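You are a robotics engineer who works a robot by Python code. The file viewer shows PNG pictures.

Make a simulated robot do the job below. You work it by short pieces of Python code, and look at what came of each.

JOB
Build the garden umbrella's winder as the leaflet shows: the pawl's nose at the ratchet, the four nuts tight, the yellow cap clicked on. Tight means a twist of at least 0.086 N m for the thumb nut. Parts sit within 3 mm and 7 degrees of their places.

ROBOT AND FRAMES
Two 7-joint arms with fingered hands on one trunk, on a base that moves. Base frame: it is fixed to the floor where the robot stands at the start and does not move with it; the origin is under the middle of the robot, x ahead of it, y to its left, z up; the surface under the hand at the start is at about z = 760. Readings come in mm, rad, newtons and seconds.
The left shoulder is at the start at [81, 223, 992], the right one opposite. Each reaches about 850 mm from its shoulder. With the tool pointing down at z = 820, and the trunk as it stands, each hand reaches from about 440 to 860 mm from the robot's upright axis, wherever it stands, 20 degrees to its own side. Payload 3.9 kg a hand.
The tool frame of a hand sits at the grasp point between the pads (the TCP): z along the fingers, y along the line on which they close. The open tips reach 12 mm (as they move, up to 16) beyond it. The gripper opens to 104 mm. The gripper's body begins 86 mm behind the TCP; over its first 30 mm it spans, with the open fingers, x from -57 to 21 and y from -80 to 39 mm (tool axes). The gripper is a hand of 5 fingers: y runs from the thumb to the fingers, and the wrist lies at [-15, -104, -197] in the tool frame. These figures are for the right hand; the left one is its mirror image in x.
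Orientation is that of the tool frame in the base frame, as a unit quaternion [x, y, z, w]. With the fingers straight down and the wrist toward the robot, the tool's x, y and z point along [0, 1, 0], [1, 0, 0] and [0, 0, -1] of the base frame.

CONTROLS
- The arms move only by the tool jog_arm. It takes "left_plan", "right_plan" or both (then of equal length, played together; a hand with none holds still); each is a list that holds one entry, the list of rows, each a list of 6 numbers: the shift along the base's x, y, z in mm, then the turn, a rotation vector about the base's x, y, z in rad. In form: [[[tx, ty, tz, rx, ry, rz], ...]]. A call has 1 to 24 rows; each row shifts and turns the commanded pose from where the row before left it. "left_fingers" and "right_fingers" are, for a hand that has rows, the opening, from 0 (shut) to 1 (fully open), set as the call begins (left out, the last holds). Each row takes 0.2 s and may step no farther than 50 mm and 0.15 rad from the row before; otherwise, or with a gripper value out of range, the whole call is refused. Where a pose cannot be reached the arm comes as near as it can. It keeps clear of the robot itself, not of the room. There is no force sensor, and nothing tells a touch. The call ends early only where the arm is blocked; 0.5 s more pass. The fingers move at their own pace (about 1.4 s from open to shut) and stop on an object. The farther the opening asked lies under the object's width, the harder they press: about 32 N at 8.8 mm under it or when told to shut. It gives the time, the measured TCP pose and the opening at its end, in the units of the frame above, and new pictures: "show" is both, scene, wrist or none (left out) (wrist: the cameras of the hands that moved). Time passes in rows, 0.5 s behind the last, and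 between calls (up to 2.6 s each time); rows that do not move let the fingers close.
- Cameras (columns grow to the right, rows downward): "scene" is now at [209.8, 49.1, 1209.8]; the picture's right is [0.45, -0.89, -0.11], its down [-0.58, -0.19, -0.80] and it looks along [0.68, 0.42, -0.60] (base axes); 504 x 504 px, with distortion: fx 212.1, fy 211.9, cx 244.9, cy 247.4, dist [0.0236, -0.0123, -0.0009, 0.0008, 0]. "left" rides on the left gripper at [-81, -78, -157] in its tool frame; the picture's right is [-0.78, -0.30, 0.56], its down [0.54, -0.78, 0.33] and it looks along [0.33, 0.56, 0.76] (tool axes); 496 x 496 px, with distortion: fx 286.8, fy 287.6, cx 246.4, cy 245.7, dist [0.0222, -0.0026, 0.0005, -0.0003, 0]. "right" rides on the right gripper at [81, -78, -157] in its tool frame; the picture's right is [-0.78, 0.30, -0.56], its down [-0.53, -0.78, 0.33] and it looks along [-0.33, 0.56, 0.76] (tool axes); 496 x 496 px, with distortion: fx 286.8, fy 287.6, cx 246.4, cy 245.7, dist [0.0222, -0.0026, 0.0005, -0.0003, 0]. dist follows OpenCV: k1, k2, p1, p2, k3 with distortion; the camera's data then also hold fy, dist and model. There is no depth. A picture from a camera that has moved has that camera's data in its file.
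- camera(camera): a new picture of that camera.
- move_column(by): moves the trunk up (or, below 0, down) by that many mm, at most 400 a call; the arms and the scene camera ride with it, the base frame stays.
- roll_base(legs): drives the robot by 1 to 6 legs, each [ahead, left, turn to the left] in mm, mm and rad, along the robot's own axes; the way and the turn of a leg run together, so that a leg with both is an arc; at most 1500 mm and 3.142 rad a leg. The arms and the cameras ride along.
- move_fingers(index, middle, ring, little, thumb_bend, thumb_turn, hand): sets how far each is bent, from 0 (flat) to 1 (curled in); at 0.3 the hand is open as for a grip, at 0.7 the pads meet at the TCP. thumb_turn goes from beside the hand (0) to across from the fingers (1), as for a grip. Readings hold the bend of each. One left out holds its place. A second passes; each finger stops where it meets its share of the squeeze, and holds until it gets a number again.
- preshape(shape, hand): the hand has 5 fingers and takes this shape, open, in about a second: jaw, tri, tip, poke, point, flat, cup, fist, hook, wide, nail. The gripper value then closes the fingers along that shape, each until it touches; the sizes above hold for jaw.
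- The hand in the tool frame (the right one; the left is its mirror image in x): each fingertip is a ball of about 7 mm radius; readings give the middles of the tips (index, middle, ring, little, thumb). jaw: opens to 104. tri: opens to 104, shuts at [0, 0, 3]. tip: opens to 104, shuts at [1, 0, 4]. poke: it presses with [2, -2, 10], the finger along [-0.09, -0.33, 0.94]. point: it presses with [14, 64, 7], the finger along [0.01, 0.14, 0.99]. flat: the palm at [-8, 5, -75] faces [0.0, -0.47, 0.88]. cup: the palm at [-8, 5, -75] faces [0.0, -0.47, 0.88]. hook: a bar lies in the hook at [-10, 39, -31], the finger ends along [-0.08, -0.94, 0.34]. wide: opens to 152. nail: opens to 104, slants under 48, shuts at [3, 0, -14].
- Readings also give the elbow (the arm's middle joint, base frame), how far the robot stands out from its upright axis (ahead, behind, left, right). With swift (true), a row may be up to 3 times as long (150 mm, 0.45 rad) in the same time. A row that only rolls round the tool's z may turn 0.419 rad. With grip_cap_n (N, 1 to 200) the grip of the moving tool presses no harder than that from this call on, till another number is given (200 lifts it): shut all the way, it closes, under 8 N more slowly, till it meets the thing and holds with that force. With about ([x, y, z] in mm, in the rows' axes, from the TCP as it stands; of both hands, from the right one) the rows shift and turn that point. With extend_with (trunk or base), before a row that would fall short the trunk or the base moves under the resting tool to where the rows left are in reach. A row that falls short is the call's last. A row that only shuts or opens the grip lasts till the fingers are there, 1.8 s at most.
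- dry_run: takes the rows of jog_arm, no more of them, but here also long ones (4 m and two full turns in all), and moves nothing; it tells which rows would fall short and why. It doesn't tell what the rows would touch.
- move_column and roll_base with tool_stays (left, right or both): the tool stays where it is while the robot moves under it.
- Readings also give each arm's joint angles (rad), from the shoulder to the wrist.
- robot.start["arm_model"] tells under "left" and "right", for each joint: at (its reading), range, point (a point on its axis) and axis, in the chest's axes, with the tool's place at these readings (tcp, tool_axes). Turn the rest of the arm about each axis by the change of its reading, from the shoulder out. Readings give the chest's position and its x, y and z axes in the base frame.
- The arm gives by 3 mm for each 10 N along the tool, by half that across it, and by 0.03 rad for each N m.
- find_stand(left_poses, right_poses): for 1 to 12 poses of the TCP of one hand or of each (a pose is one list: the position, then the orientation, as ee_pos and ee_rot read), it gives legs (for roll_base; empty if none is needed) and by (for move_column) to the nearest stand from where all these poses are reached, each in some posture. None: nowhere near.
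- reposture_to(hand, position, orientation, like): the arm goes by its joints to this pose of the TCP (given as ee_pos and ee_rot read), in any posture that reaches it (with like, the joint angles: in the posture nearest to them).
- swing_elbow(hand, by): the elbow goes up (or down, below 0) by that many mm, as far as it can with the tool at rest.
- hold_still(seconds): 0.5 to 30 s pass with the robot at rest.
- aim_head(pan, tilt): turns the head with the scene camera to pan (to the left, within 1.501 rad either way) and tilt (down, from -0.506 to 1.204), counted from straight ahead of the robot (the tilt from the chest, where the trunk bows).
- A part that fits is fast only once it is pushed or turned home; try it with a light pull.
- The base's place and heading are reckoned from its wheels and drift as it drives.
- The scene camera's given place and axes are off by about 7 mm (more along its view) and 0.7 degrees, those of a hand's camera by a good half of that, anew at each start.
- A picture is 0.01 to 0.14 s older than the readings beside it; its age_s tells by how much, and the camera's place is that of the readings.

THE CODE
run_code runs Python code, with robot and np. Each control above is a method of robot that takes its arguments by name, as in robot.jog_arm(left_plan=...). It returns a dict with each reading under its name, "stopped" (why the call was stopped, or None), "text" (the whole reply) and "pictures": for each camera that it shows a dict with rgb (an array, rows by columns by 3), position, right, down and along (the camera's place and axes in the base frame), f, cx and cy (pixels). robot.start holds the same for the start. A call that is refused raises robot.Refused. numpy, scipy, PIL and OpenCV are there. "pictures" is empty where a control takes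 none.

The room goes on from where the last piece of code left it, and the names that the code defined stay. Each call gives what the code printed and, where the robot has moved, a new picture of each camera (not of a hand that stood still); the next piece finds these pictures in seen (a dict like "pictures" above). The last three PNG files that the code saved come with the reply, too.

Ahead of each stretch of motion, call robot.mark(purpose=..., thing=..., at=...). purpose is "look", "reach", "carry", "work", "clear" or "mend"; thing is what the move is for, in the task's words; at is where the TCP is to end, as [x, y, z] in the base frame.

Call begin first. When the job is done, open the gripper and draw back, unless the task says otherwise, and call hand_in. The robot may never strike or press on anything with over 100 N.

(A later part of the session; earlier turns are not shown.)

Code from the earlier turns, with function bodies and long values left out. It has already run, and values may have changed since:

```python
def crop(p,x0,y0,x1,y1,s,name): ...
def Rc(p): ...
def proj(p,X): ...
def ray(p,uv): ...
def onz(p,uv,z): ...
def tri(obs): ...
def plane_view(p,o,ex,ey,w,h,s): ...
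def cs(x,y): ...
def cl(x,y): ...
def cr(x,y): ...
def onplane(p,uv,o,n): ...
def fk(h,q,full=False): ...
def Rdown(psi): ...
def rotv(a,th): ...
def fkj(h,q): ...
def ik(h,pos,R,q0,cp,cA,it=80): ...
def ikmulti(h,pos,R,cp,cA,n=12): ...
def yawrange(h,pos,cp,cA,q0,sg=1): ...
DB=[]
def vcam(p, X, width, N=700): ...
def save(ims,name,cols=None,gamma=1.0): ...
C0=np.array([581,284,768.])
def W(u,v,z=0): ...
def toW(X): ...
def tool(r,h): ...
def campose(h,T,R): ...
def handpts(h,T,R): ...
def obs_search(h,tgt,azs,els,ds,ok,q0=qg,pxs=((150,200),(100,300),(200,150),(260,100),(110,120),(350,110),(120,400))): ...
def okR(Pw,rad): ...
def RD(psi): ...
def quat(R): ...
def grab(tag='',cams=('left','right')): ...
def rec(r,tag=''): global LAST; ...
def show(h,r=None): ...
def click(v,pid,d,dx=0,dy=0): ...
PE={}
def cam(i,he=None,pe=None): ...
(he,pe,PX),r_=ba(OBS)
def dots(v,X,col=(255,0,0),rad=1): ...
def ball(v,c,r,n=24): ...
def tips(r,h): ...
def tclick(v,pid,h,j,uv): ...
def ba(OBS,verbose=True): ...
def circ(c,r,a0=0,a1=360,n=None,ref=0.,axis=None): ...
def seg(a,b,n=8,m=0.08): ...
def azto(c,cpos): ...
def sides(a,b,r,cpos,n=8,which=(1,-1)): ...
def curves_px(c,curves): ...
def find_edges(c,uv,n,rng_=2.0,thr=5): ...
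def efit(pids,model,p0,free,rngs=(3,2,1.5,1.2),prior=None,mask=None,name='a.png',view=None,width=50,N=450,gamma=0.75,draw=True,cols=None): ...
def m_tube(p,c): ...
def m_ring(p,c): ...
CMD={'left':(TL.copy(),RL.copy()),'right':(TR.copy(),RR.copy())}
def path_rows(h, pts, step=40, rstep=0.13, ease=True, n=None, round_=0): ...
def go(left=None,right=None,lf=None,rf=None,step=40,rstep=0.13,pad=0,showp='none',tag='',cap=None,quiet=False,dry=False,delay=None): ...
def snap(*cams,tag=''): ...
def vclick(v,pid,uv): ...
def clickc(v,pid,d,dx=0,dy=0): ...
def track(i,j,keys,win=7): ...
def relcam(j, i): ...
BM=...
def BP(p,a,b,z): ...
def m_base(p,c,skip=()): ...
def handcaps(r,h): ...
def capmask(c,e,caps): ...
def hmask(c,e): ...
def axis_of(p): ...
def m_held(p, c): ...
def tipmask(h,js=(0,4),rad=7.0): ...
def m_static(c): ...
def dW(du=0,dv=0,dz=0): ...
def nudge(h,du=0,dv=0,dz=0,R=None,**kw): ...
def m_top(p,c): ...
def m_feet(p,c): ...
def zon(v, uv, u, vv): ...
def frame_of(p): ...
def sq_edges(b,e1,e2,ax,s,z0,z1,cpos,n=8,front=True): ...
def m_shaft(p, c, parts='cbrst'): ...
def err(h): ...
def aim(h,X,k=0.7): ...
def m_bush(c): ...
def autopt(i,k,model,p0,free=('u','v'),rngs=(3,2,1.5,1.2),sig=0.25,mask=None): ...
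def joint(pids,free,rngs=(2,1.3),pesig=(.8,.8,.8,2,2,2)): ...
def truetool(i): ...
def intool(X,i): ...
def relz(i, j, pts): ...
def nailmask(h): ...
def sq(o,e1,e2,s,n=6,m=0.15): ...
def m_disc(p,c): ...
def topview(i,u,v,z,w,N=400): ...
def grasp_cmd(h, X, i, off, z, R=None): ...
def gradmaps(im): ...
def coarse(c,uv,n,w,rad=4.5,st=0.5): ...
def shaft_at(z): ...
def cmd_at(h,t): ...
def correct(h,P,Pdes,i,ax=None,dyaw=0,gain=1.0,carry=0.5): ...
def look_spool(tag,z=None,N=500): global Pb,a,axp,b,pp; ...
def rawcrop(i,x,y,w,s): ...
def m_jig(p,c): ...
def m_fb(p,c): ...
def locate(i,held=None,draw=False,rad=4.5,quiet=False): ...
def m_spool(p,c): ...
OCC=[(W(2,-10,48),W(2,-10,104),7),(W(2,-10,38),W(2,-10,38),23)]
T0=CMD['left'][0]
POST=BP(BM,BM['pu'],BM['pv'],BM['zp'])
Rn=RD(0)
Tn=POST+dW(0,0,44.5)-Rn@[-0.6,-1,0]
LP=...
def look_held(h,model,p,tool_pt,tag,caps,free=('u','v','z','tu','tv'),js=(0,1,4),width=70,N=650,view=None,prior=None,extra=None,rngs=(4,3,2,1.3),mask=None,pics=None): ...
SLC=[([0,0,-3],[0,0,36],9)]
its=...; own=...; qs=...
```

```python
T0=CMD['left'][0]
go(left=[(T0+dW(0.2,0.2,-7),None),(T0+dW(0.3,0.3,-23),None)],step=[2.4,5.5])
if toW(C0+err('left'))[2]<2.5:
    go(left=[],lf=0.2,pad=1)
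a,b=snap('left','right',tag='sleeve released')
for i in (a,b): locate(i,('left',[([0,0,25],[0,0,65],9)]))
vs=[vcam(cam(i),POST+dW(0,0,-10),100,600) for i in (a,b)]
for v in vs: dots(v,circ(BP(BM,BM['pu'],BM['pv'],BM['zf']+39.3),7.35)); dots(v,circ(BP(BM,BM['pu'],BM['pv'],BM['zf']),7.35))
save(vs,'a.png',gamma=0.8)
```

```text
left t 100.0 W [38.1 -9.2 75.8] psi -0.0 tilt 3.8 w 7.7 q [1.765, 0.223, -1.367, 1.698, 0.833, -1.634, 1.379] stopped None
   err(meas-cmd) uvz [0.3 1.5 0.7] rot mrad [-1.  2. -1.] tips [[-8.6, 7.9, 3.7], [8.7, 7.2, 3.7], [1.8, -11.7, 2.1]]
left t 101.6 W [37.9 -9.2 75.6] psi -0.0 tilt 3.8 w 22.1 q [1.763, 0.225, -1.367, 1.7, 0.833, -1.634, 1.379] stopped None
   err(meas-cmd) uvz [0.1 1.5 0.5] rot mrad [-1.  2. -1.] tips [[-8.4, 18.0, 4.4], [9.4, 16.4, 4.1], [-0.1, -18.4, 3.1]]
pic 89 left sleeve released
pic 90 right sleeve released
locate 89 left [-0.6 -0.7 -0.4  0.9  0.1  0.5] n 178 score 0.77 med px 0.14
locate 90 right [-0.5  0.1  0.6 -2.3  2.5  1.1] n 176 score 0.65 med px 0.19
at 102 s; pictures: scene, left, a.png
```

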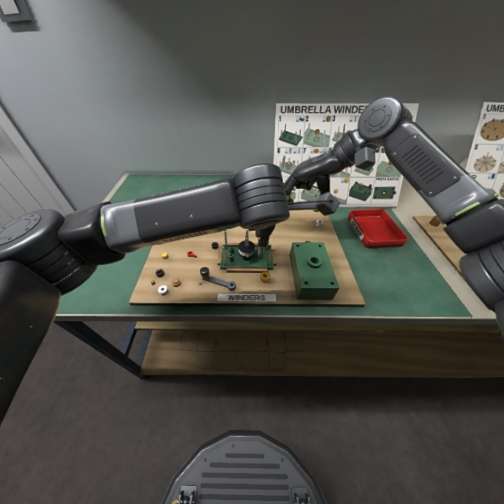

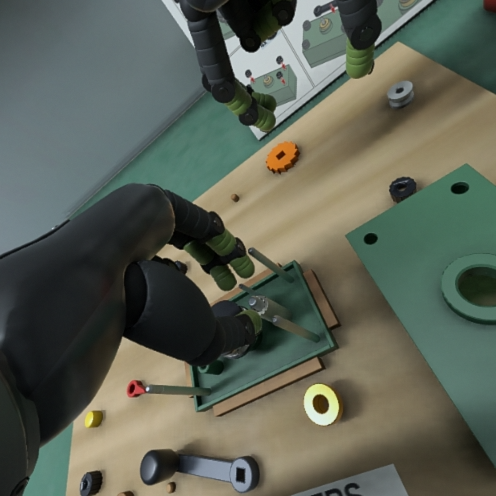

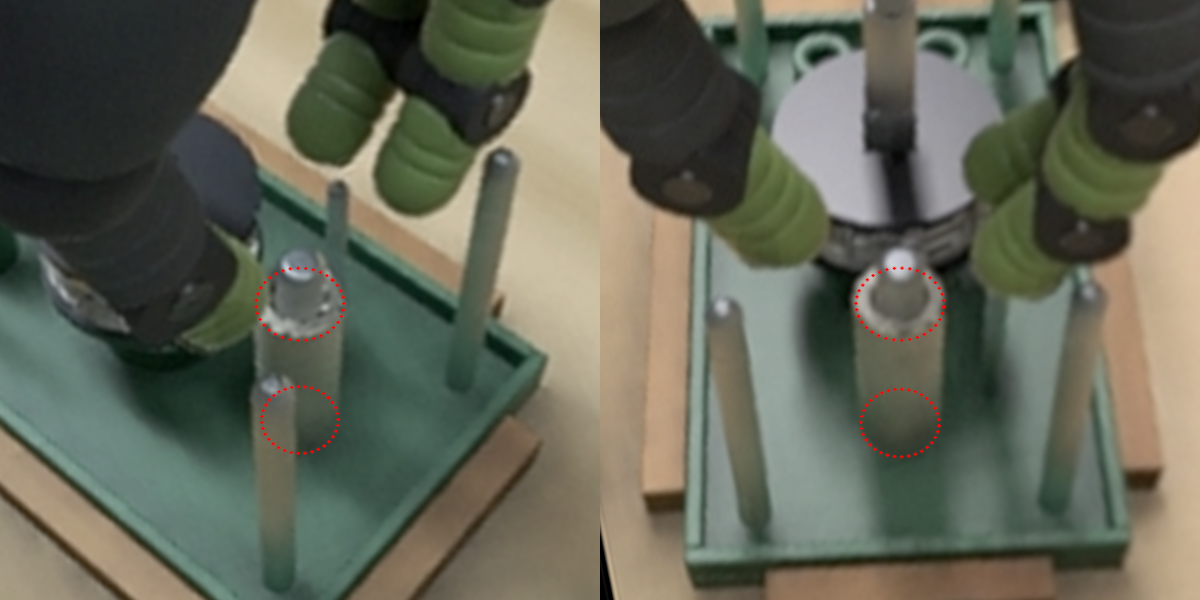

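```python
robot.mark(purpose='reach',thing='the first axle',at=W(-168.7,148.3,50).round().tolist())
T0=CMD['left'][0]
LP=[(T0+dW(0,0,22),None),(W(30,5,120),None),(W(-40,62,120),RD(0)),(W(-150,138,88),RD(0)),(W(-168.7,148.3,72),RD(0))]
go(left=LP,step=[14,25,40,42,15])
r=rec(robot.preshape(shape='tip',hand='left')); show('left')
a,b=snap('left','right',tag='pre axle')
SKIP={'ring','post'}
OCC+=[(BP(BM,BM['pu'],BM['pv'],10),BP(BM,BM['pu'],BM['pv'],50),8)]
def m_rod(p,c):
    # rod by its top middle (u,v,z), lean tu,tv; seen from the top down to length 'l'; 'end': the lower end shows
    o=W(p['u'],p['v'],p['z']); ax=axis_of(p); a=azto(o,c['position'])
    L=sides(o-ax*p['l'],o-ax*1.5,p['r'],c['position'],max(5,int(p['l']/2.5)))+[circ(o-ax*0.7,p['r'],100,260,ref=a,n=8,axis=ax)]
    if p.get('end'): L.append(circ(o-ax*(p['len']-0.7),p['r'],-75,75,ref=a,n=8,axis=ax))
    return L
def m_sock(p,c):
    o=W(p['u'],p['v'],p['z']); a=azto(o,c['position']); return [circ(o,p['r'],-150,150,ref=a,n=26)]+sides(o-[0,0,p['h']],o,p['r'],c['position'],4)+[circ(o-[0,0,p['h']],p['r'],-75,75,ref=a,n=12)]
vs=[]
for k in ('ax2','ax1'):
    X=toW(PX[k])
    pa,v=efit([a,31,33,17],m_rod,dict(u=X[0],v=X[1],z=X[2],r=2.6,l=28,tu=0,tv=0),['u','v','z','r','tu','tv'],width=70,N=330,name=None,rngs=(2.5,2,1.3)); vs+=v
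    ps_,v=efit([a,31,33,17],m_sock,dict(u=X[0],v=X[1],z=19.5,r=8,h=14),['u','v','z','r','h'],draw=False,rngs=(2.5,2,1.3))
    globals()['P'+k]=pa
save(vs,'a.png',cols=4)
```

```text
left t 104.8 W [-167.7  149.8   74.1] psi 0.0 tilt 0.1 w 22.2 q [1.742, 0.463, -1.257, 1.159, 0.993, -1.281, 0.677] stopped None
   err(meas-cmd) uvz [1.  1.5 2.1] rot mrad [-2.  1.  0.] tips [[-8.4, 18.0, 4.4], [9.4, 16.4, 4.1], [-0.1, -18.4, 3.1]]
left t 105.7 W [-167.7  149.7   74. ] psi 0.0 tilt 0.1 w 95.2 q [1.742, 0.463, -1.257, 1.159, 0.991, -1.281, 0.679] stopped None
pic 91 left pre axle
pic 92 right pre axle
u=-168.76(0.09) v=148.14(0.10) z=52.36(0.16) r=2.92(0.03) tu=0.15(0.36) tv=-0.40(0.38) | med res px 0.09
u=-168.84(0.06) v=148.30(0.08) z=20.06(0.11) r=8.54(0.04) h=14.82(0.13) | med res px 0.16
u=-218.50(0.17) v=147.68(0.13) z=53.01(0.13) r=2.90(0.03) tu=0.19(0.58) tv=0.05(0.47) | med res px 0.10
u=-218.52(0.08) v=147.70(0.06) z=20.52(0.10) r=8.51(0.04) h=15.03(0.12) | med res px 0.12
at 106 s; pictures: scene, left, a.png
```

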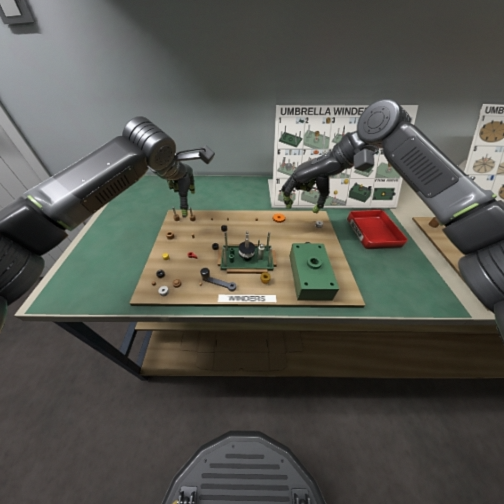

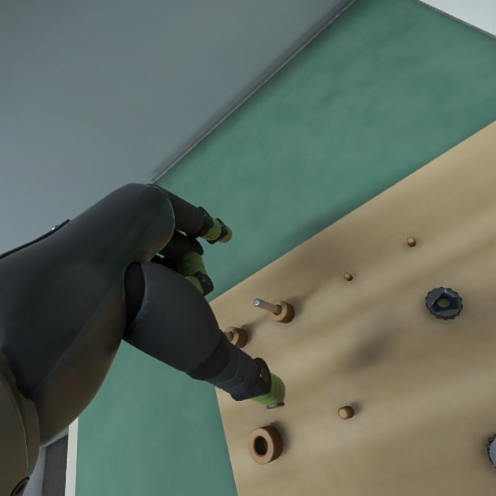

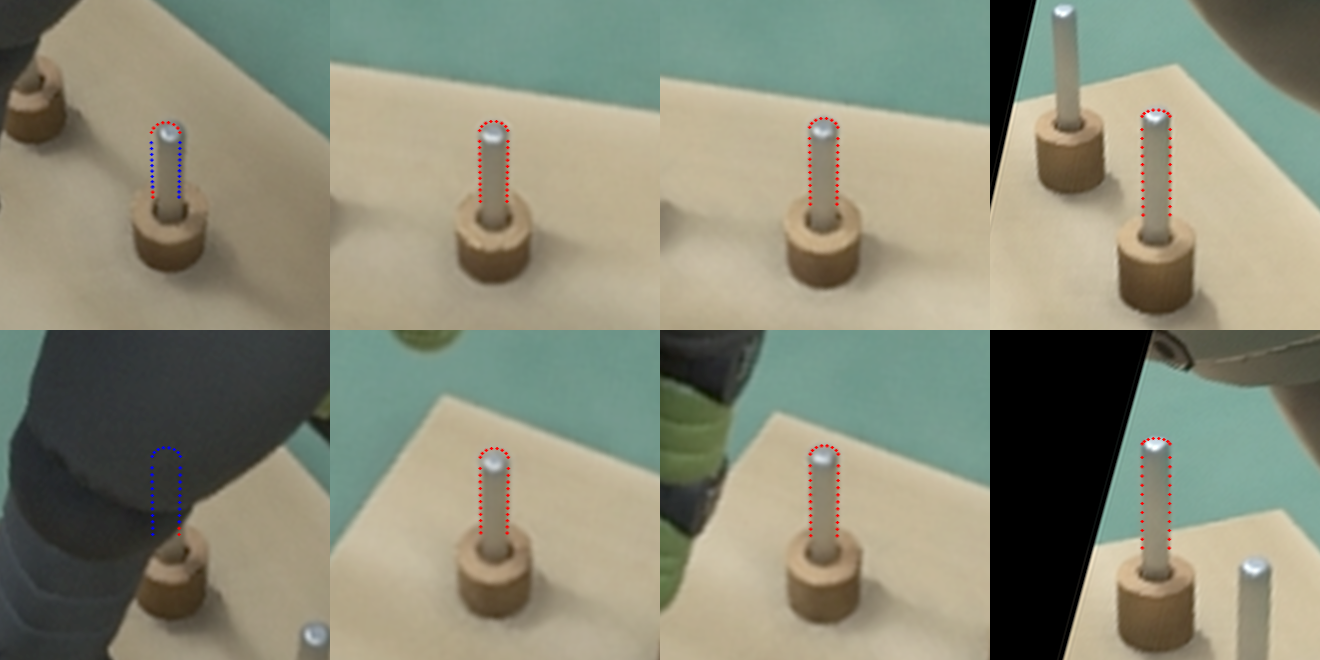

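```python
def m_axs(p,c):
    return m_rod(p,c)+m_sock(dict(u=p['u'],v=p['v'],z=p['z']-32.4,r=8.52,h=14.9),c)
def find_axle(i,P,name='a.png'):
    PE[i]=np.zeros(6)
    pa,v=efit([i],m_axs,dict(P,tu=0,tv=0),['u','v'],width=70,N=500,name=name,rngs=(4,3,2,1.3),mask=tipmask('left'))
    X=W(pa['u'],pa['v'],pa['z']-6); print('in tool',intool(X,i).round(1)); return X
X=find_axle(a,Pax2,None)
G=grasp_cmd('left',X,a,(-0.9,-0.9),50.5); G=(G[0]-0.4*(CMD['left'][0]-truetool(a)[0])*[1,1,0],G[1]); print(toW(G[0]))
go(left=[G],lf=0.19,step=5,pad=1)
a,=snap('left',tag='axle between'); X=find_axle(a,Pax2)
```

```text
u=-168.36(0.06) v=149.25(0.06) | med res px 0.11
in tool [ 0.7 -0.4 27.6]
[-169.88726491  149.33345895   49.5       ]
left t 109.7 W [-169.3  150.    51. ] psi 0.0 tilt 0.1 w 22.1 q [1.702, 0.469, -1.26, 1.164, 0.969, -1.246, 0.688] stopped None
   err(meas-cmd) uvz [0.6 0.7 1.5] rot mrad [1. 2. 0.] tips [[-0.8, 14.1, 3.2], [8.0, -3.9, -47.7], [0.3, -16.8, 2.7]]
pic 93 left axle between
u=-167.70(0.06) v=148.93(0.06) | med res px 0.11
in tool [-1.6 -1.1  4.6]
at 110 s; pictures: scene, left, a.png
```

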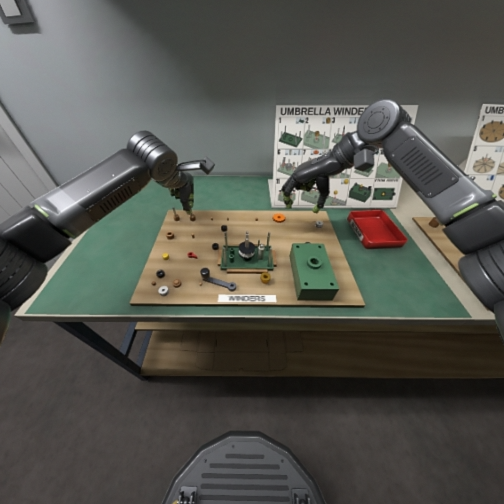

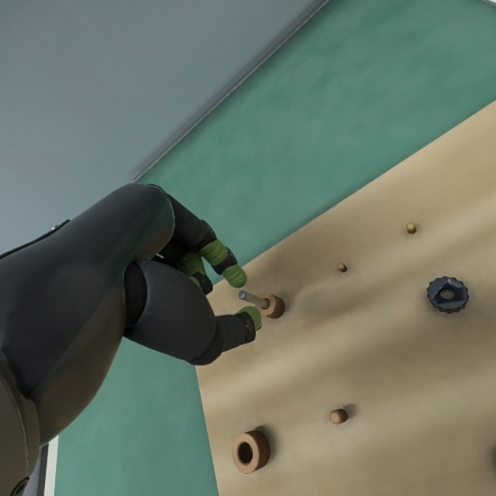

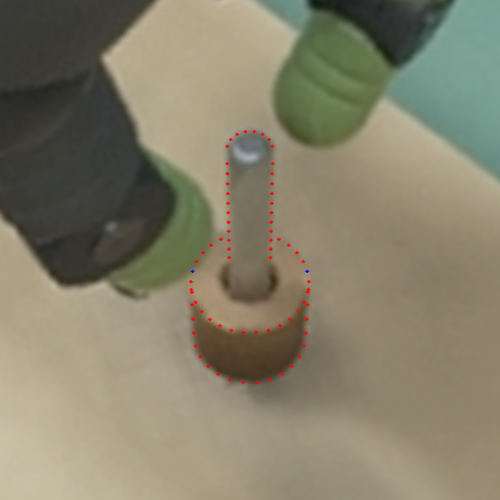

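```python
go(left=[],lf=0,cap=12,pad=1)
robot.mark(purpose='carry',thing='the first axle',at=W(-37,-22,58).round().tolist())
BF=BP(BM,BM['bu'],-BM['bv'],BM['zb']); BB=BP(BM,BM['bu'],BM['bv'],BM['zb']); print(toW(BF),toW(BB))
T0=CMD['left'][0]; Rn=RD(6); Tn=BF+dW(0,0,55)-Rn@[-1.3,-2,0]
LP=[(T0+dW(0,0,7),None),(T0+dW(0,0,22),None),(T0+dW(12,-14,58),None),(W(-95,62,134),RD(3)),(W(-48,-10,134),RD(6)),(Tn+dW(0,0,30),Rn),(Tn,Rn)]
go(left=LP,step=[7,8,24,40,40,25,11],pad=1)
```

```text
left t 111.3 W [-169.1  150.2   50.8] psi 0.0 tilt 0.1 w 2.8 q [1.702, 0.469, -1.26, 1.162, 0.969, -1.246, 0.686] stopped None
   err(meas-cmd) uvz [0.8 0.8 1.3] rot mrad [1. 2. 0.] tips [[-1.0, 6.5, 3.5], [7.5, -3.5, -51.8], [0.3, -9.7, 1.6]]
[-36.85804238 -22.53856454  29.809684  ] [-37.05629396   1.53232127  29.809684  ]
left t 114.7 W [-37.5 -20.5  85.3] psi 5.8 tilt 0.2 w 0.5 q [1.77, 0.398, -1.321, 1.815, 0.923, -1.721, 1.386] stopped None
   err(meas-cmd) uvz [0.8 0.2 0.5] rot mrad [ 0. -3. -4.] tips [[-2.0, 1.5, 3.1], [8.7, -2.1, -58.3], [1.3, -5.0, 2.7]]
at 115 s; pictures: scene, left
```

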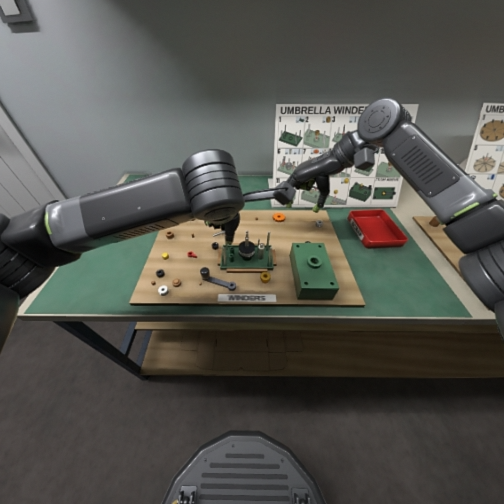

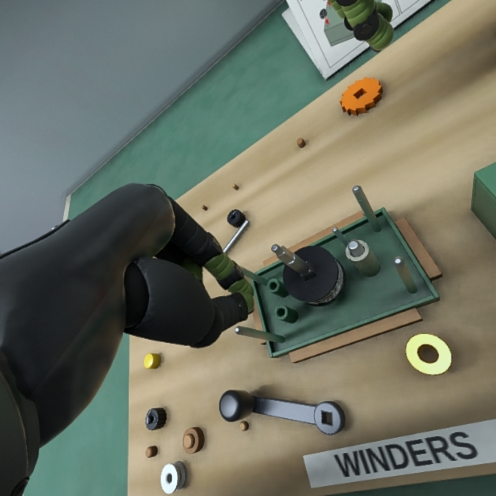

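```python
def m_rodb(p,c):
    # rod by its foot
    b=W(p['u'],p['v'],p['z']); ax=axis_of(p); a=azto(b,c['position']); o=b+ax*p['len']
    L=sides(b+ax*p.get('from',1.5),o-ax*1.5,p['r'],c['position'],16)+[circ(o-ax*0.7,p['r'],100,260,ref=a,n=8,axis=ax)]
    if p.get('from',1.5)<3: L.append(circ(b+ax*0.7,p['r'],-75,75,ref=a,n=10,axis=ax))
    return L
AXC=[([0,0,-3],[0,0,46],5)]
a,b=snap('left','right',tag='axle over boss')
for i in (a,b): locate(i,('left',AXC))
T,R=truetool(a); X=toW(T+R@[-1.3,-2,45.8])
VA,VB=[vcam(cam(i),BF+dW(0,0,28),80,700) for i in (a,b)]
for v in (VA,VB): dots(v,np.vstack(m_rodb(dict(u=X[0],v=X[1],z=X[2],r=2.9,len=47.2),v)))
save([VA,VB],'a.png',gamma=0.75)
```

```text
pic 94 left axle over boss
pic 95 right axle over boss
locate 94 left [ 0.7  0.7 -0.4 -1.7  0.9  0.7] n 311 score 0.73 med px 0.15
locate 95 right [-1.7 -0.1  0.4 -1.7  2.9  2.1] n 281 score 0.58 med px 0.20
at 115 s; pictures: a.png
```

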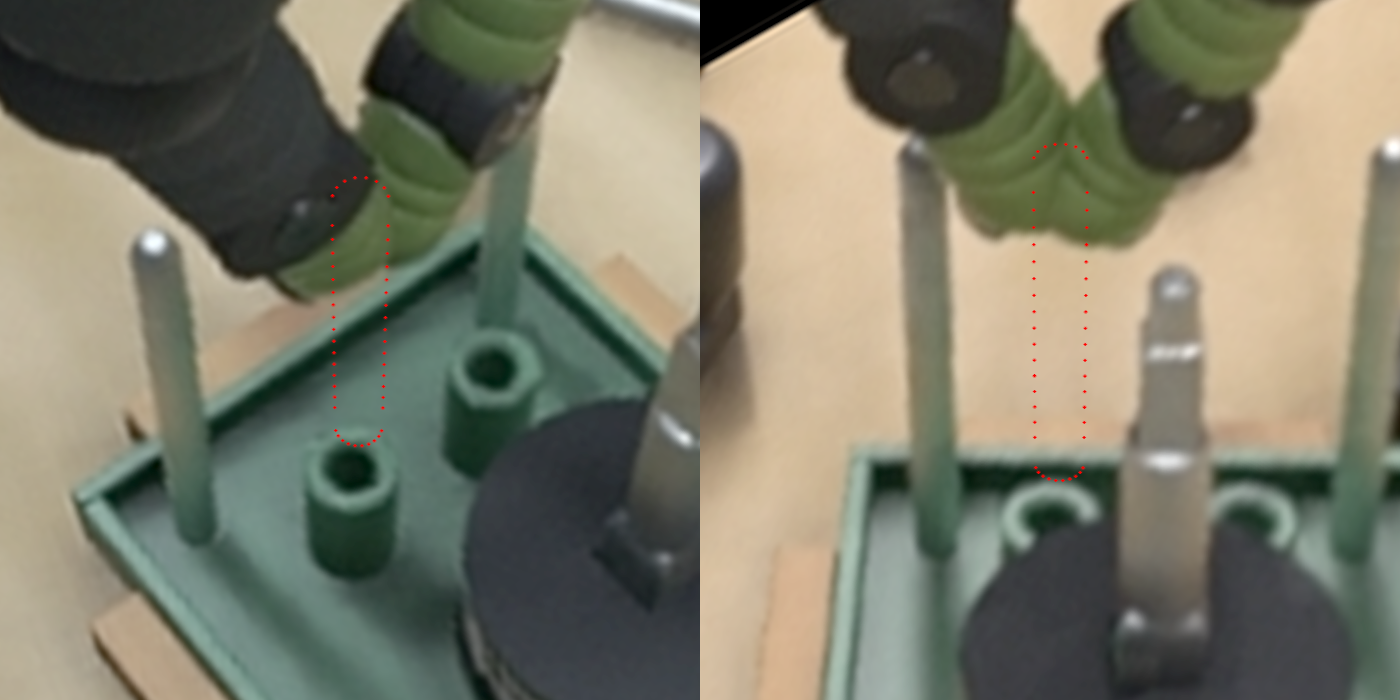

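```python
c,=snap('scene',tag='after drop')
save([topview(a,-80,80,8,160,640),topview(b,-80,80,8,160,640)],'a.png',gamma=0.8)
save([topview(82,-80,80,8,160,640),DB[b]['rgb'].repeat(2,0).repeat(2,1)[:640,:640]],'b.png',gamma=0.8)
```

```text
pic 96 scene after drop
at 115 s; pictures: a.png, b.png
```

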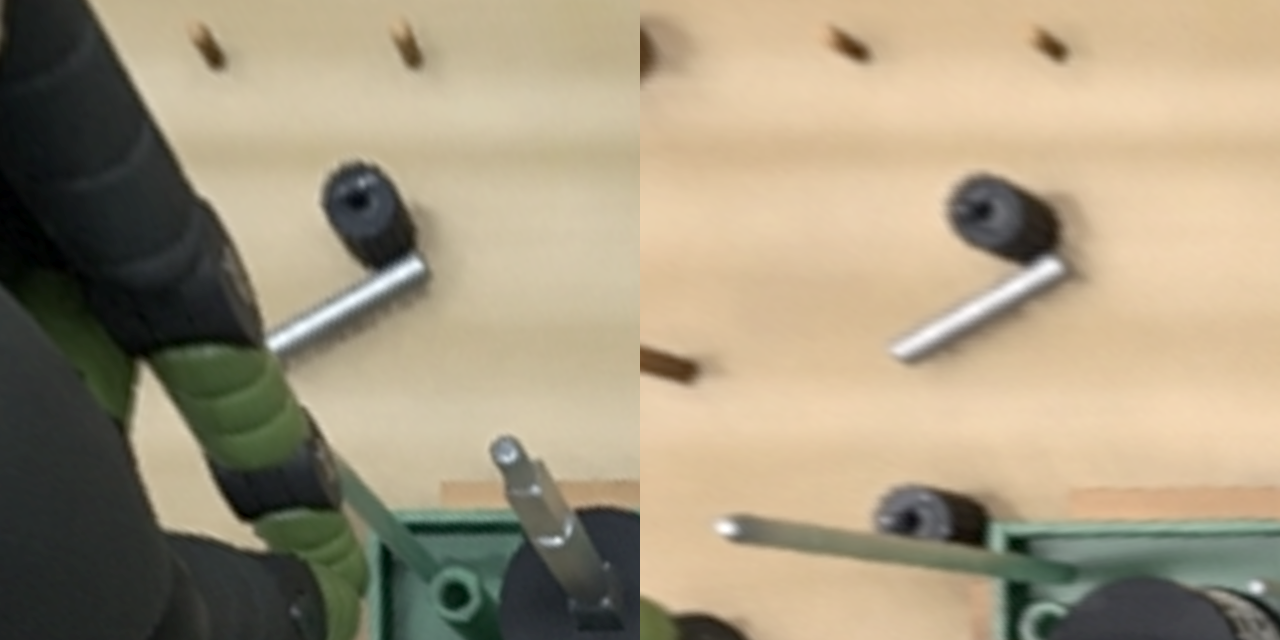

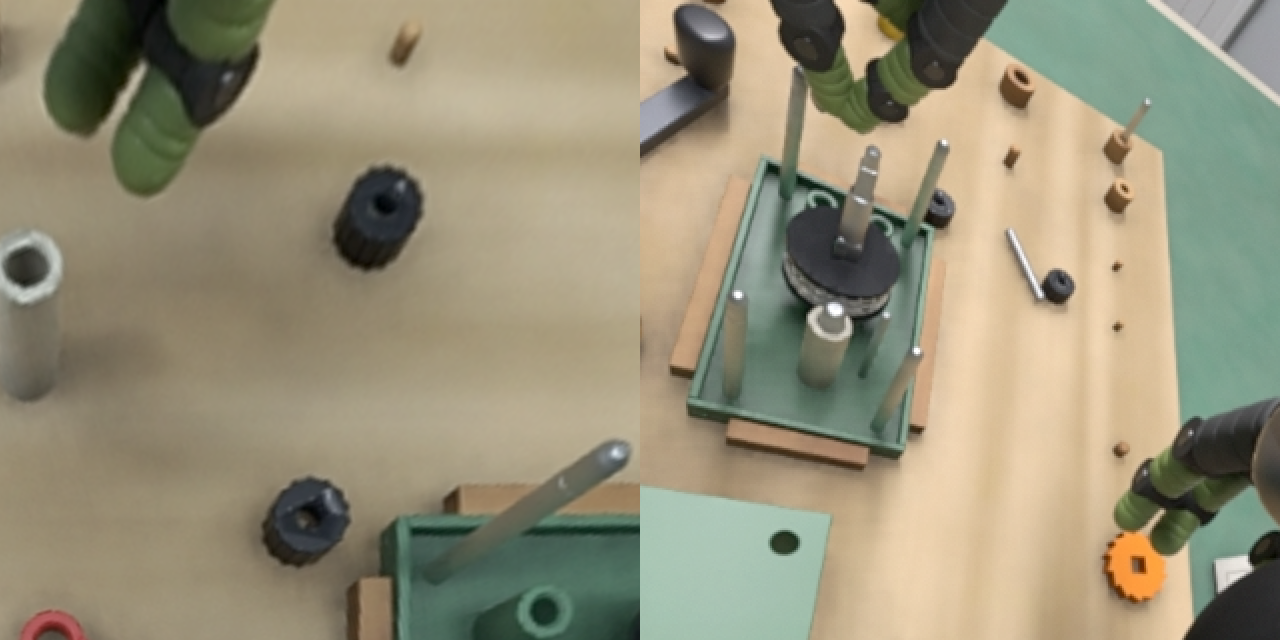

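```python
robot.mark(purpose='reach',thing='the second axle',at=W(-218.5,147.7,46).round().tolist())
Rn=RD(-20); Tn=W(-218.5,147.7,45.5)-Rn@[-0.6,-1,0]
LP=[(W(-40,-18,104),None),(W(-90,35,108),RD(-2)),(W(-200,132,82),RD(-18)),(Tn+dW(0,0,22),Rn),(Tn,Rn)]
go(left=LP,lf=0.19,step=[18,38,42,25,8],pad=1)
a,=snap('left',tag='axle 2 between'); X=find_axle(a,dict(Pax1,z=52.6))
```

```text
left t 118.4 W [-219.   151.2   45.8] psi -19.8 tilt 0.3 w 21.2 q [1.686, 0.572, -1.206, 1.079, 1.251, -1.126, 0.126] stopped None
   err(meas-cmd) uvz [-0.3  2.4  0.3] rot mrad [-1.  4.  4.] tips [[-0.7, 17.1, 4.3], [9.1, -3.6, -47.3], [0.1, -17.5, 3.5]]
pic 97 left axle 2 between
u=-218.86(0.05) v=148.24(0.06) | med res px 0.10
in tool [-1.2 -2.8 -0.8]
at 118 s; pictures: scene, left, a.png
```

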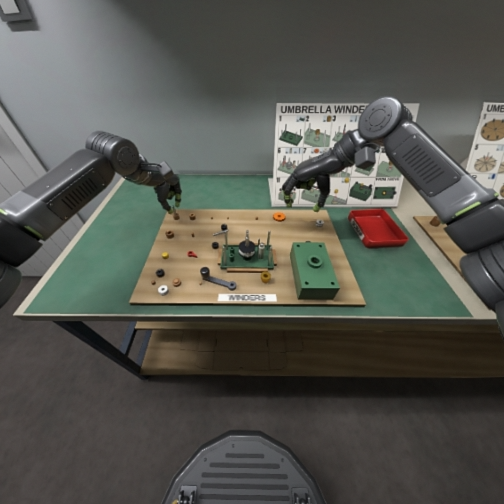

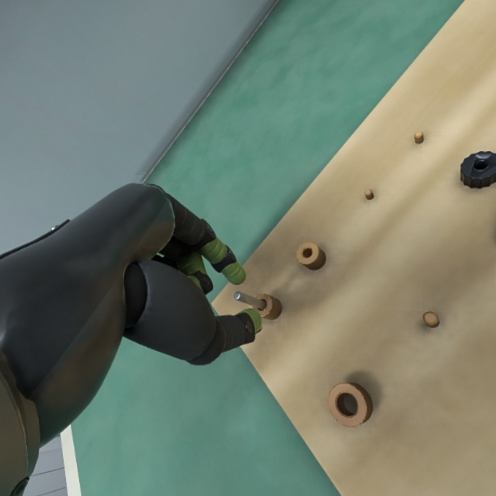

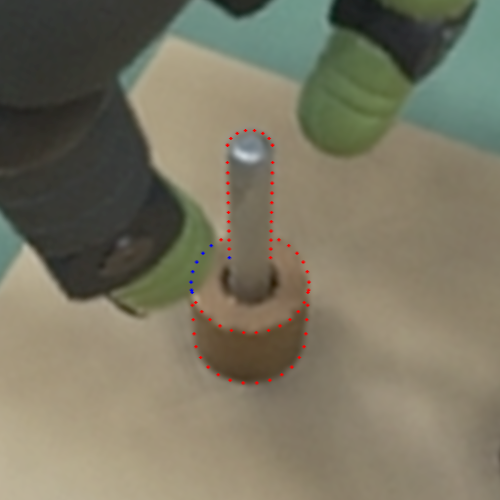

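```python
R=CMD['left'][1]
go(left=[(CMD['left'][0]+R@[-0.3,-1.3,0],None)],lf=0,cap=4,pad=7)
i1,=snap('left',tag='axle 2 pinched')
r=rec(robot.hold_still(seconds=2)); print(r['left_gripper_width'],[r['left_fingertips'][j] for j in (0,4)])
i2,=snap('left',tag='axle 2 pinched +2s')
def owncrop(i,x=243,y=298,w=32,s=8):
    im=rawcrop(i,x,y,w,s).copy(); im[::64]=(255,0,0); im[:,::64]=(255,0,0); return im
save([owncrop(i) for i in (a,i1,i2)],'a.png',gamma=0.7)
```

```text
left t 120.2 W [-219.1  149.    46. ] psi -19.8 tilt 0.1 w 0.3 q [1.682, 0.579, -1.206, 1.093, 1.248, -1.127, 0.133] stopped None
   err(meas-cmd) uvz [-0.3  1.5  0.5] rot mrad [-1.  2.  4.] tips [[-1.3, 4.2, 3.6], [9.1, -3.5, -53.1], [-0.6, -11.5, 2.7]]
pic 98 left axle 2 pinched
0.3 [[-1.3, 4.2, 3.6], [-0.6, -11.5, 2.7]]
pic 99 left axle 2 pinched +2s
at 122 s; pictures: scene, left, a.png
```

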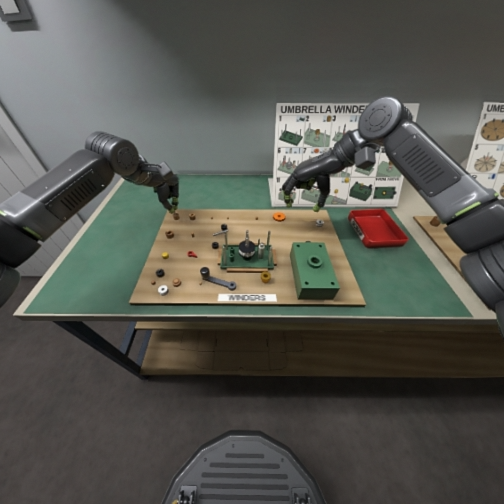

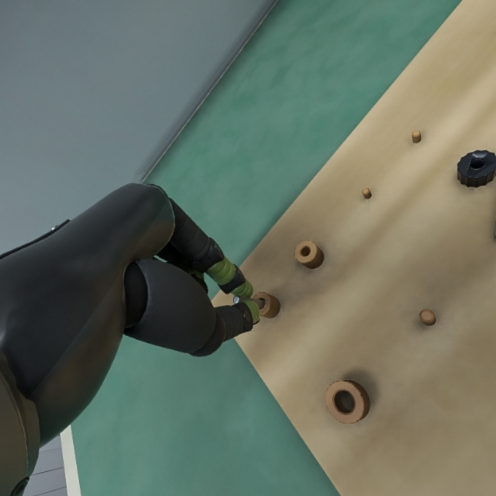

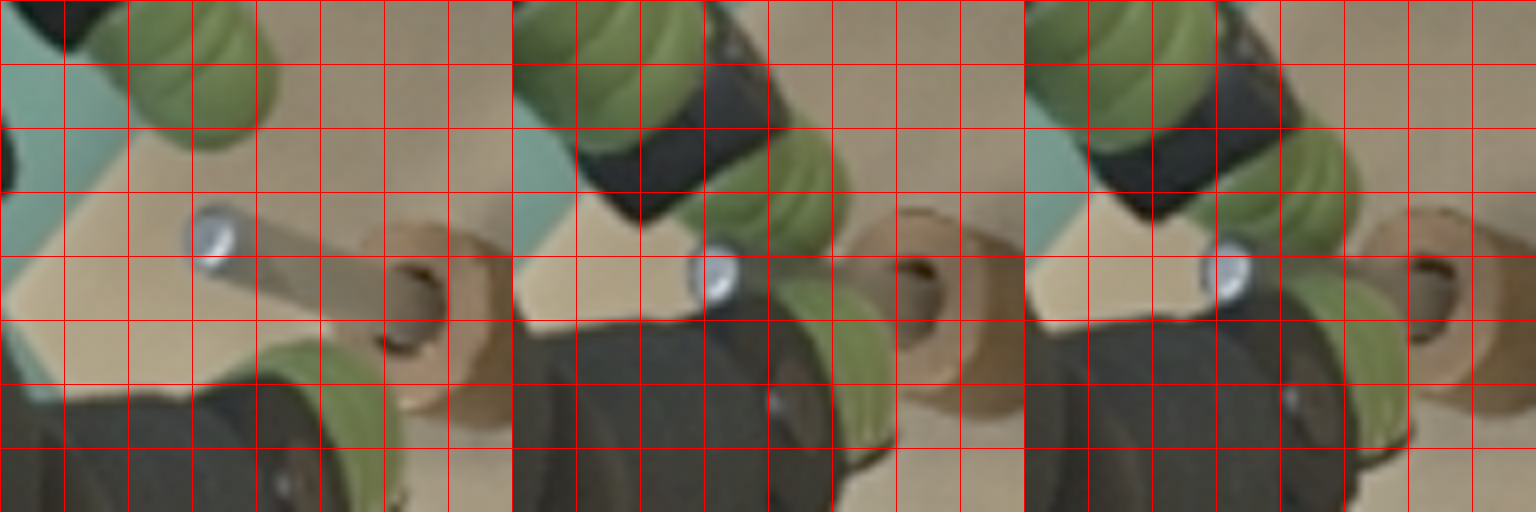

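```python
robot.mark(purpose='carry',thing='the second axle',at=W(-37,1.5,54).round().tolist())
T0=CMD['left'][0]+R@[0,2,0]
go(left=[(T0+dW(0,0,1),None),(T0+dW(0,0,10),None)],step=[3,4.5],pad=0)
i1,=snap('left',tag='axle 2 lifted')
r=rec(robot.hold_still(seconds=2)); print(r['left_gripper_width'],[r['left_fingertips'][j] for j in (0,4)])
i3,=snap('left',tag='axle 2 lifted +2s')
save([owncrop(i,250,298,36,7) for i in (i2,i1,i3)],'a.png',gamma=0.7)
```

```text
left t 123.3 W [-218.4  151.9   57.5] psi -19.8 tilt 0.1 w 0.3 q [1.7, 0.569, -1.199, 1.079, 1.253, -1.145, 0.126] stopped None
   err(meas-cmd) uvz [-0.2  2.5  2. ] rot mrad [-1.  2.  4.] tips [[-1.3, 4.2, 3.6], [9.1, -2.5, -55.2], [-0.6, -11.5, 2.7]]
pic 100 left axle 2 lifted
0.3 [[-1.3, 4.2, 3.6], [-0.6, -11.5, 2.7]]
pic 101 left axle 2 lifted +2s
at 125 s; pictures: scene, left, a.png
```

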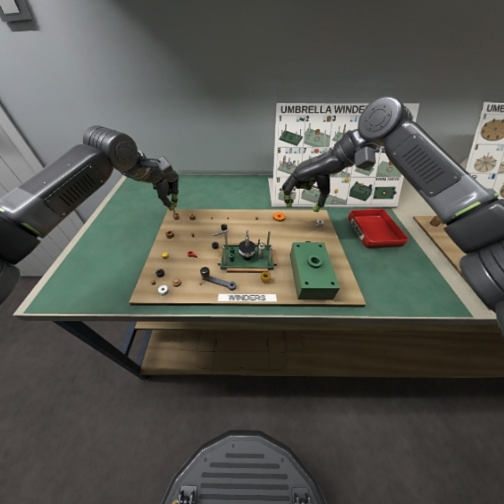

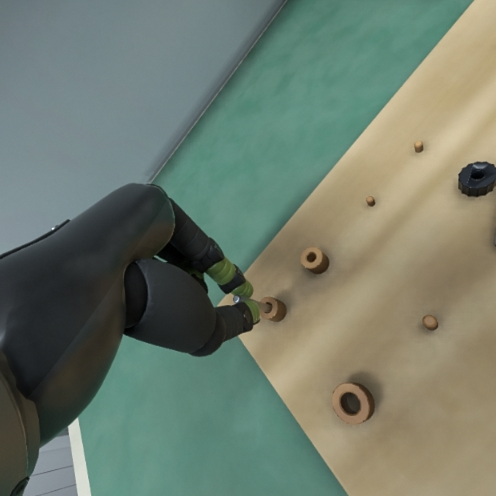

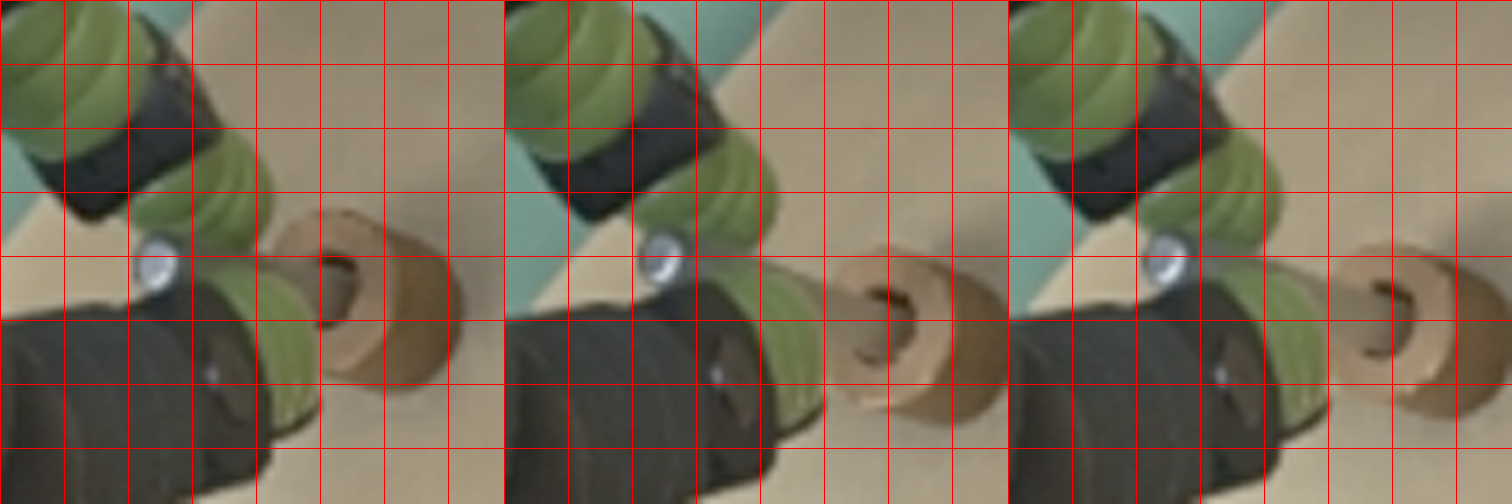

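```python
T0=CMD['left'][0]; Rn=RD(-55); Tn=BB+dW(0,0,49)-Rn@[-1,-3.5,0]
LP=[(T0+dW(0,0,12),None),(T0+dW(10,-8,34),RD(-23)),(W(-150,92,118),RD(-36)),(W(-60,22,126),RD(-52)),(Tn+dW(-3,3,38),Rn),(Tn+dW(0,0,22),Rn),(Tn,Rn)]
go(left=LP,step=[7,15,28,30,18,14,8],pad=1)
a,b=snap('left','right',tag='axle 2 over boss')
AXC=[([0,-3,-7],[0,-3,41],5)]
for i in (a,b): locate(i,('left',AXC))
T,R=truetool(a); X=toW(T+R@[-1,-3.5,40.5])
VA,VB=[vcam(cam(i),BB+dW(0,0,28),80,700) for i in (a,b)]
for v in (VA,VB): dots(v,np.vstack(m_rodb(dict(u=X[0],v=X[1],z=X[2],r=2.9,len=47.4),v)))
save([VA,VB],'a.png',gamma=0.75)
```

```text
left t 129.6 W [-34.7   5.8  79. ] psi -54.8 tilt 0.1 w 0.3 q [1.67, 0.51, -1.178, 1.585, 1.391, -1.243, 0.068] stopped None
   err(meas-cmd) uvz [0.  1.4 0.2] rot mrad [-1.  2.  3.] tips [[-1.3, 4.2, 3.6], [9.1, -2.5, -55.2], [-0.6, -11.5, 2.7]]
pic 102 left axle 2 over boss
pic 103 right axle 2 over boss
locate 102 left [-0.1 -0.9 -0.1  1.3  1.  -0.8] n 314 score 0.65 med px 0.18
locate 103 right [-1.7 -0.1  0.3 -1.2  2.1  2. ] n 270 score 0.57 med px 0.16
at 130 s; pictures: scene, left, a.png
```

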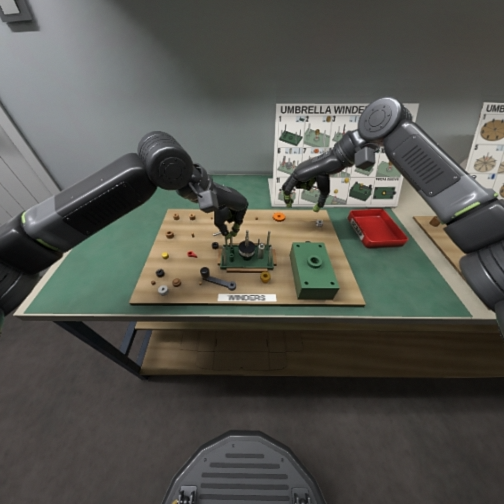

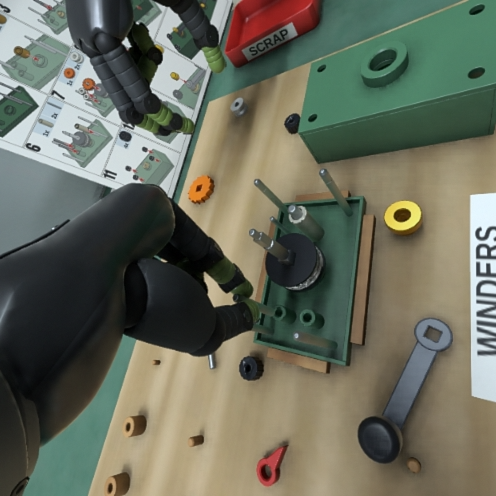

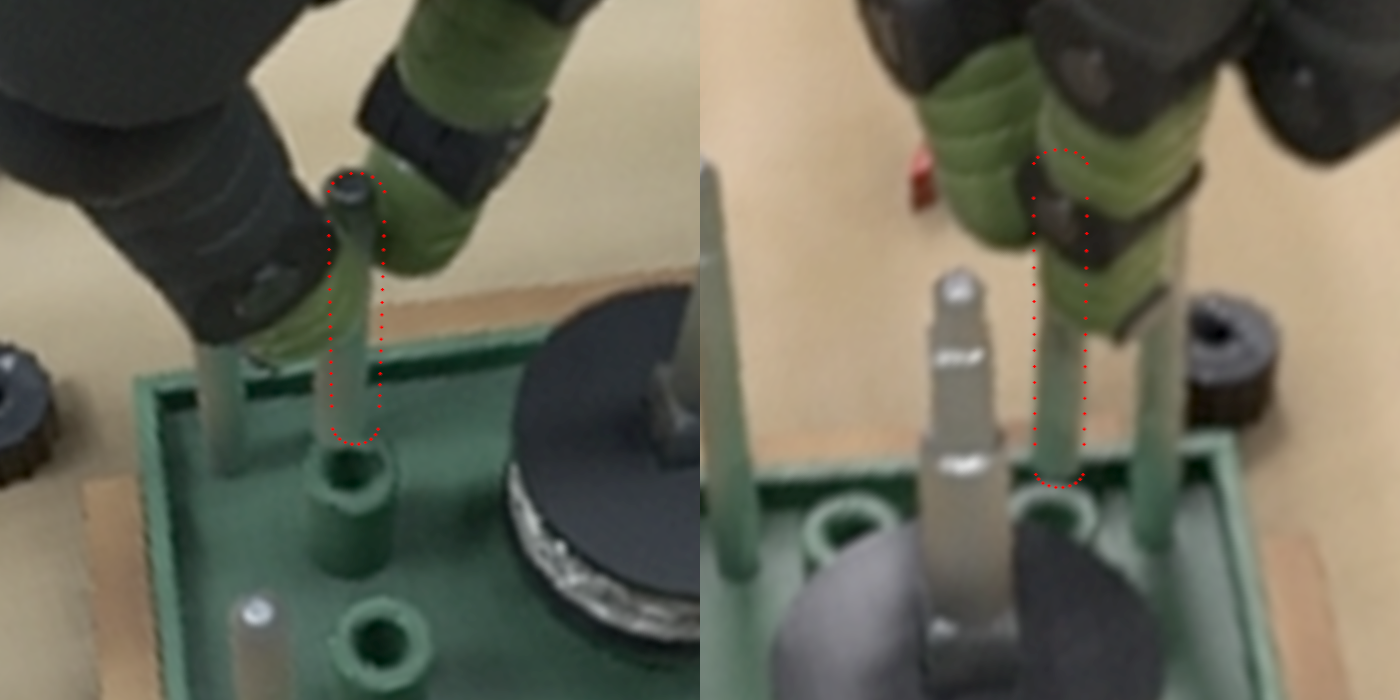

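```python
def rodmask(h):
    def m(c,e):
        tp=tips(c['read'],h); T,R=tool(c['read'],h)
        if c['cam']==h: return capmask(c,e,[(tp[4],tp[4]+R@[0,-9,-12],7.5)])
        return capmask(c,e,[(tp[0],tp[0]+R@[0,12,-14],8)])
    return m
qa,vs=efit([a,b],m_rodb,dict(u=X[0]-2.2,v=X[1]-0.3,z=X[2],r=2.8,len=47.4,tu=2.2,tv=1),['u','v','z','tu','tv'],mask=rodmask('left'),rngs=(2,1.5,1.2),width=60,N=750,view=BB+dW(0,0,22),name=None,gamma=0.6,prior=dict(z=(X[2],1)))
for v in vs: dots(v,circ(BB,3.4),(0,255,255))
save(vs,'a.png'); print(toW(BB).round(2)); ita=intool(W(qa['u'],qa['v'],qa['z']),a); print(ita.round(1))
```

```text
u=-38.35(0.15) v=2.27(0.08) z=37.87(0.14) tu=2.08(0.30) tv=1.98(0.24) | med res px 0.13
[-37.06   1.53  29.81]
[-0.  -5.4 41.1]
at 130 s; pictures: a.png
```

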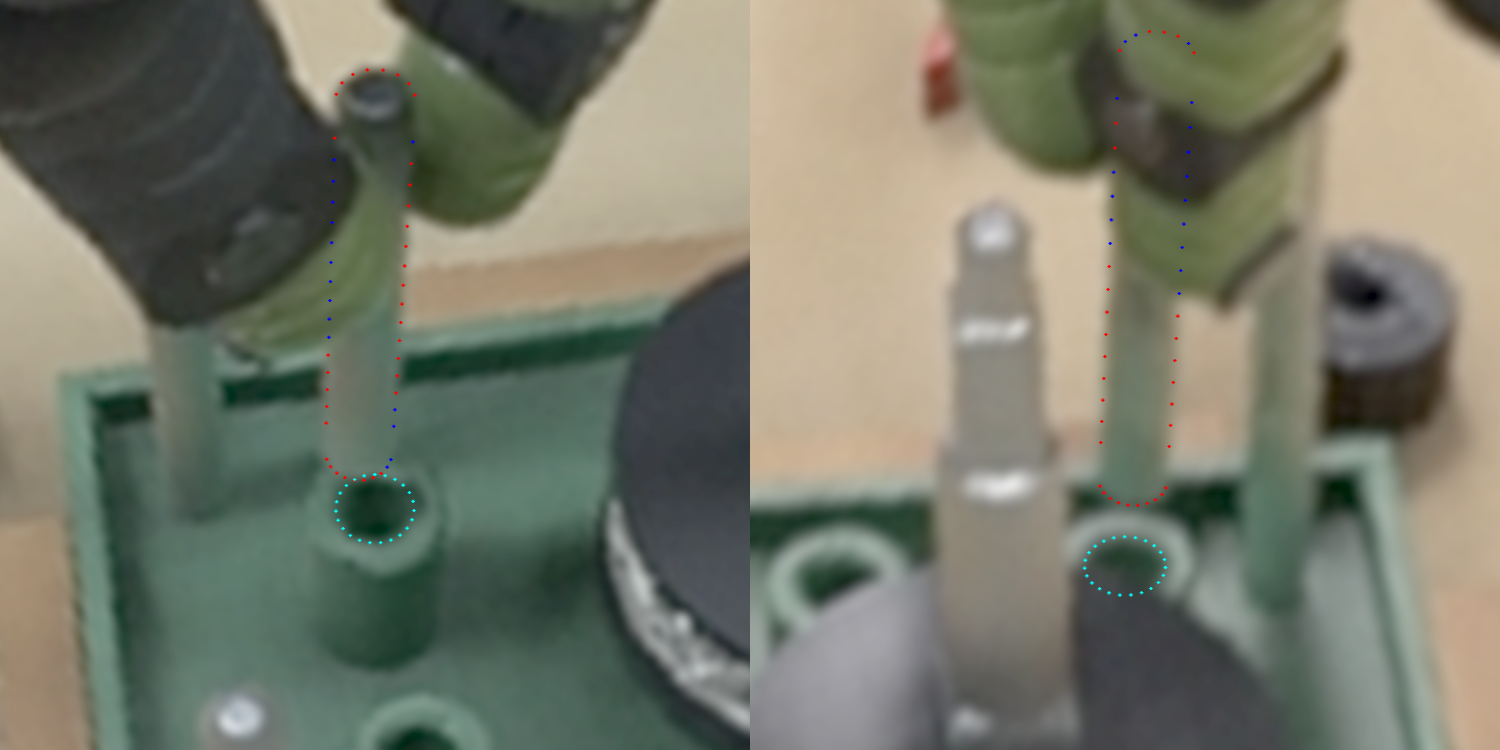

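```python
go(left=[correct('left',W(qa['u'],qa['v'],qa['z']),BB+dW(0,0,2),a,axis_of(qa),carry=0.7)],step=2.5,rstep=0.03,pad=1)
def look_axle(h,q,it,tgt,tag,free=('u','v','z','tu','tv')):
    a,b=snap('left','right',tag=tag); own=a if h=='left' else b
    for i in (a,b): locate(i,(h,[([0,-3,-7],list(it),5)]))
    T,R=truetool(own); X=toW(T+R@it)
    q,vs=efit([a,b],m_rodb,dict(q,u=X[0],v=X[1],z=X[2]),list(free),mask=rodmask(h),rngs=(2,1.5,1.2),width=55,N=600,view=tgt+dW(0,0,16),name=None,gamma=0.6,prior=dict(z=(X[2],0.5)))
    for v in vs: dots(v,circ(tgt,3.4),(0,255,255))
    save(vs,'a.png'); print('guess',X.round(2),'target',toW(tgt).round(2),'true-cmd',toW(C0+T-CMD[h][0]).round(1))
    return q,own
qa,own=look_axle('left',dict(qa,tu=0,tv=0),ita,BB,'axle 2 at bore')
```

```text
left t 130.8 W [-33.8   3.9  73.1] psi -54.9 tilt 2.9 w 0.4 q [1.635, 0.543, -1.169, 1.635, 1.363, -1.189, 0.079] stopped None
   err(meas-cmd) uvz [0.9 1.3 0.1] rot mrad [-1.  1.  3.] tips [[-1.1, 5.0, 4.2], [9.1, -2.5, -55.2], [-0.6, -11.5, 2.7]]
pic 104 left axle 2 at bore
pic 105 right axle 2 at bore
locate 104 left [-0.4 -0.2  0.2  1.7  1.6 -1.5] n 299 score 0.67 med px 0.17
locate 105 right [-1.7 -0.1  0.2 -1.5  2.6  2. ] n 261 score 0.57 med px 0.18
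u=-36.81(0.10) v=1.45(0.10) z=31.96(0.14) tu=0.55(0.21) tv=0.58(0.27) | med res px 0.12
guess [-36.65   1.62  32.03] target [-37.06   1.53  29.81] true-cmd [1.  0.9 0.3]
at 131 s; pictures: scene, left, a.png
```

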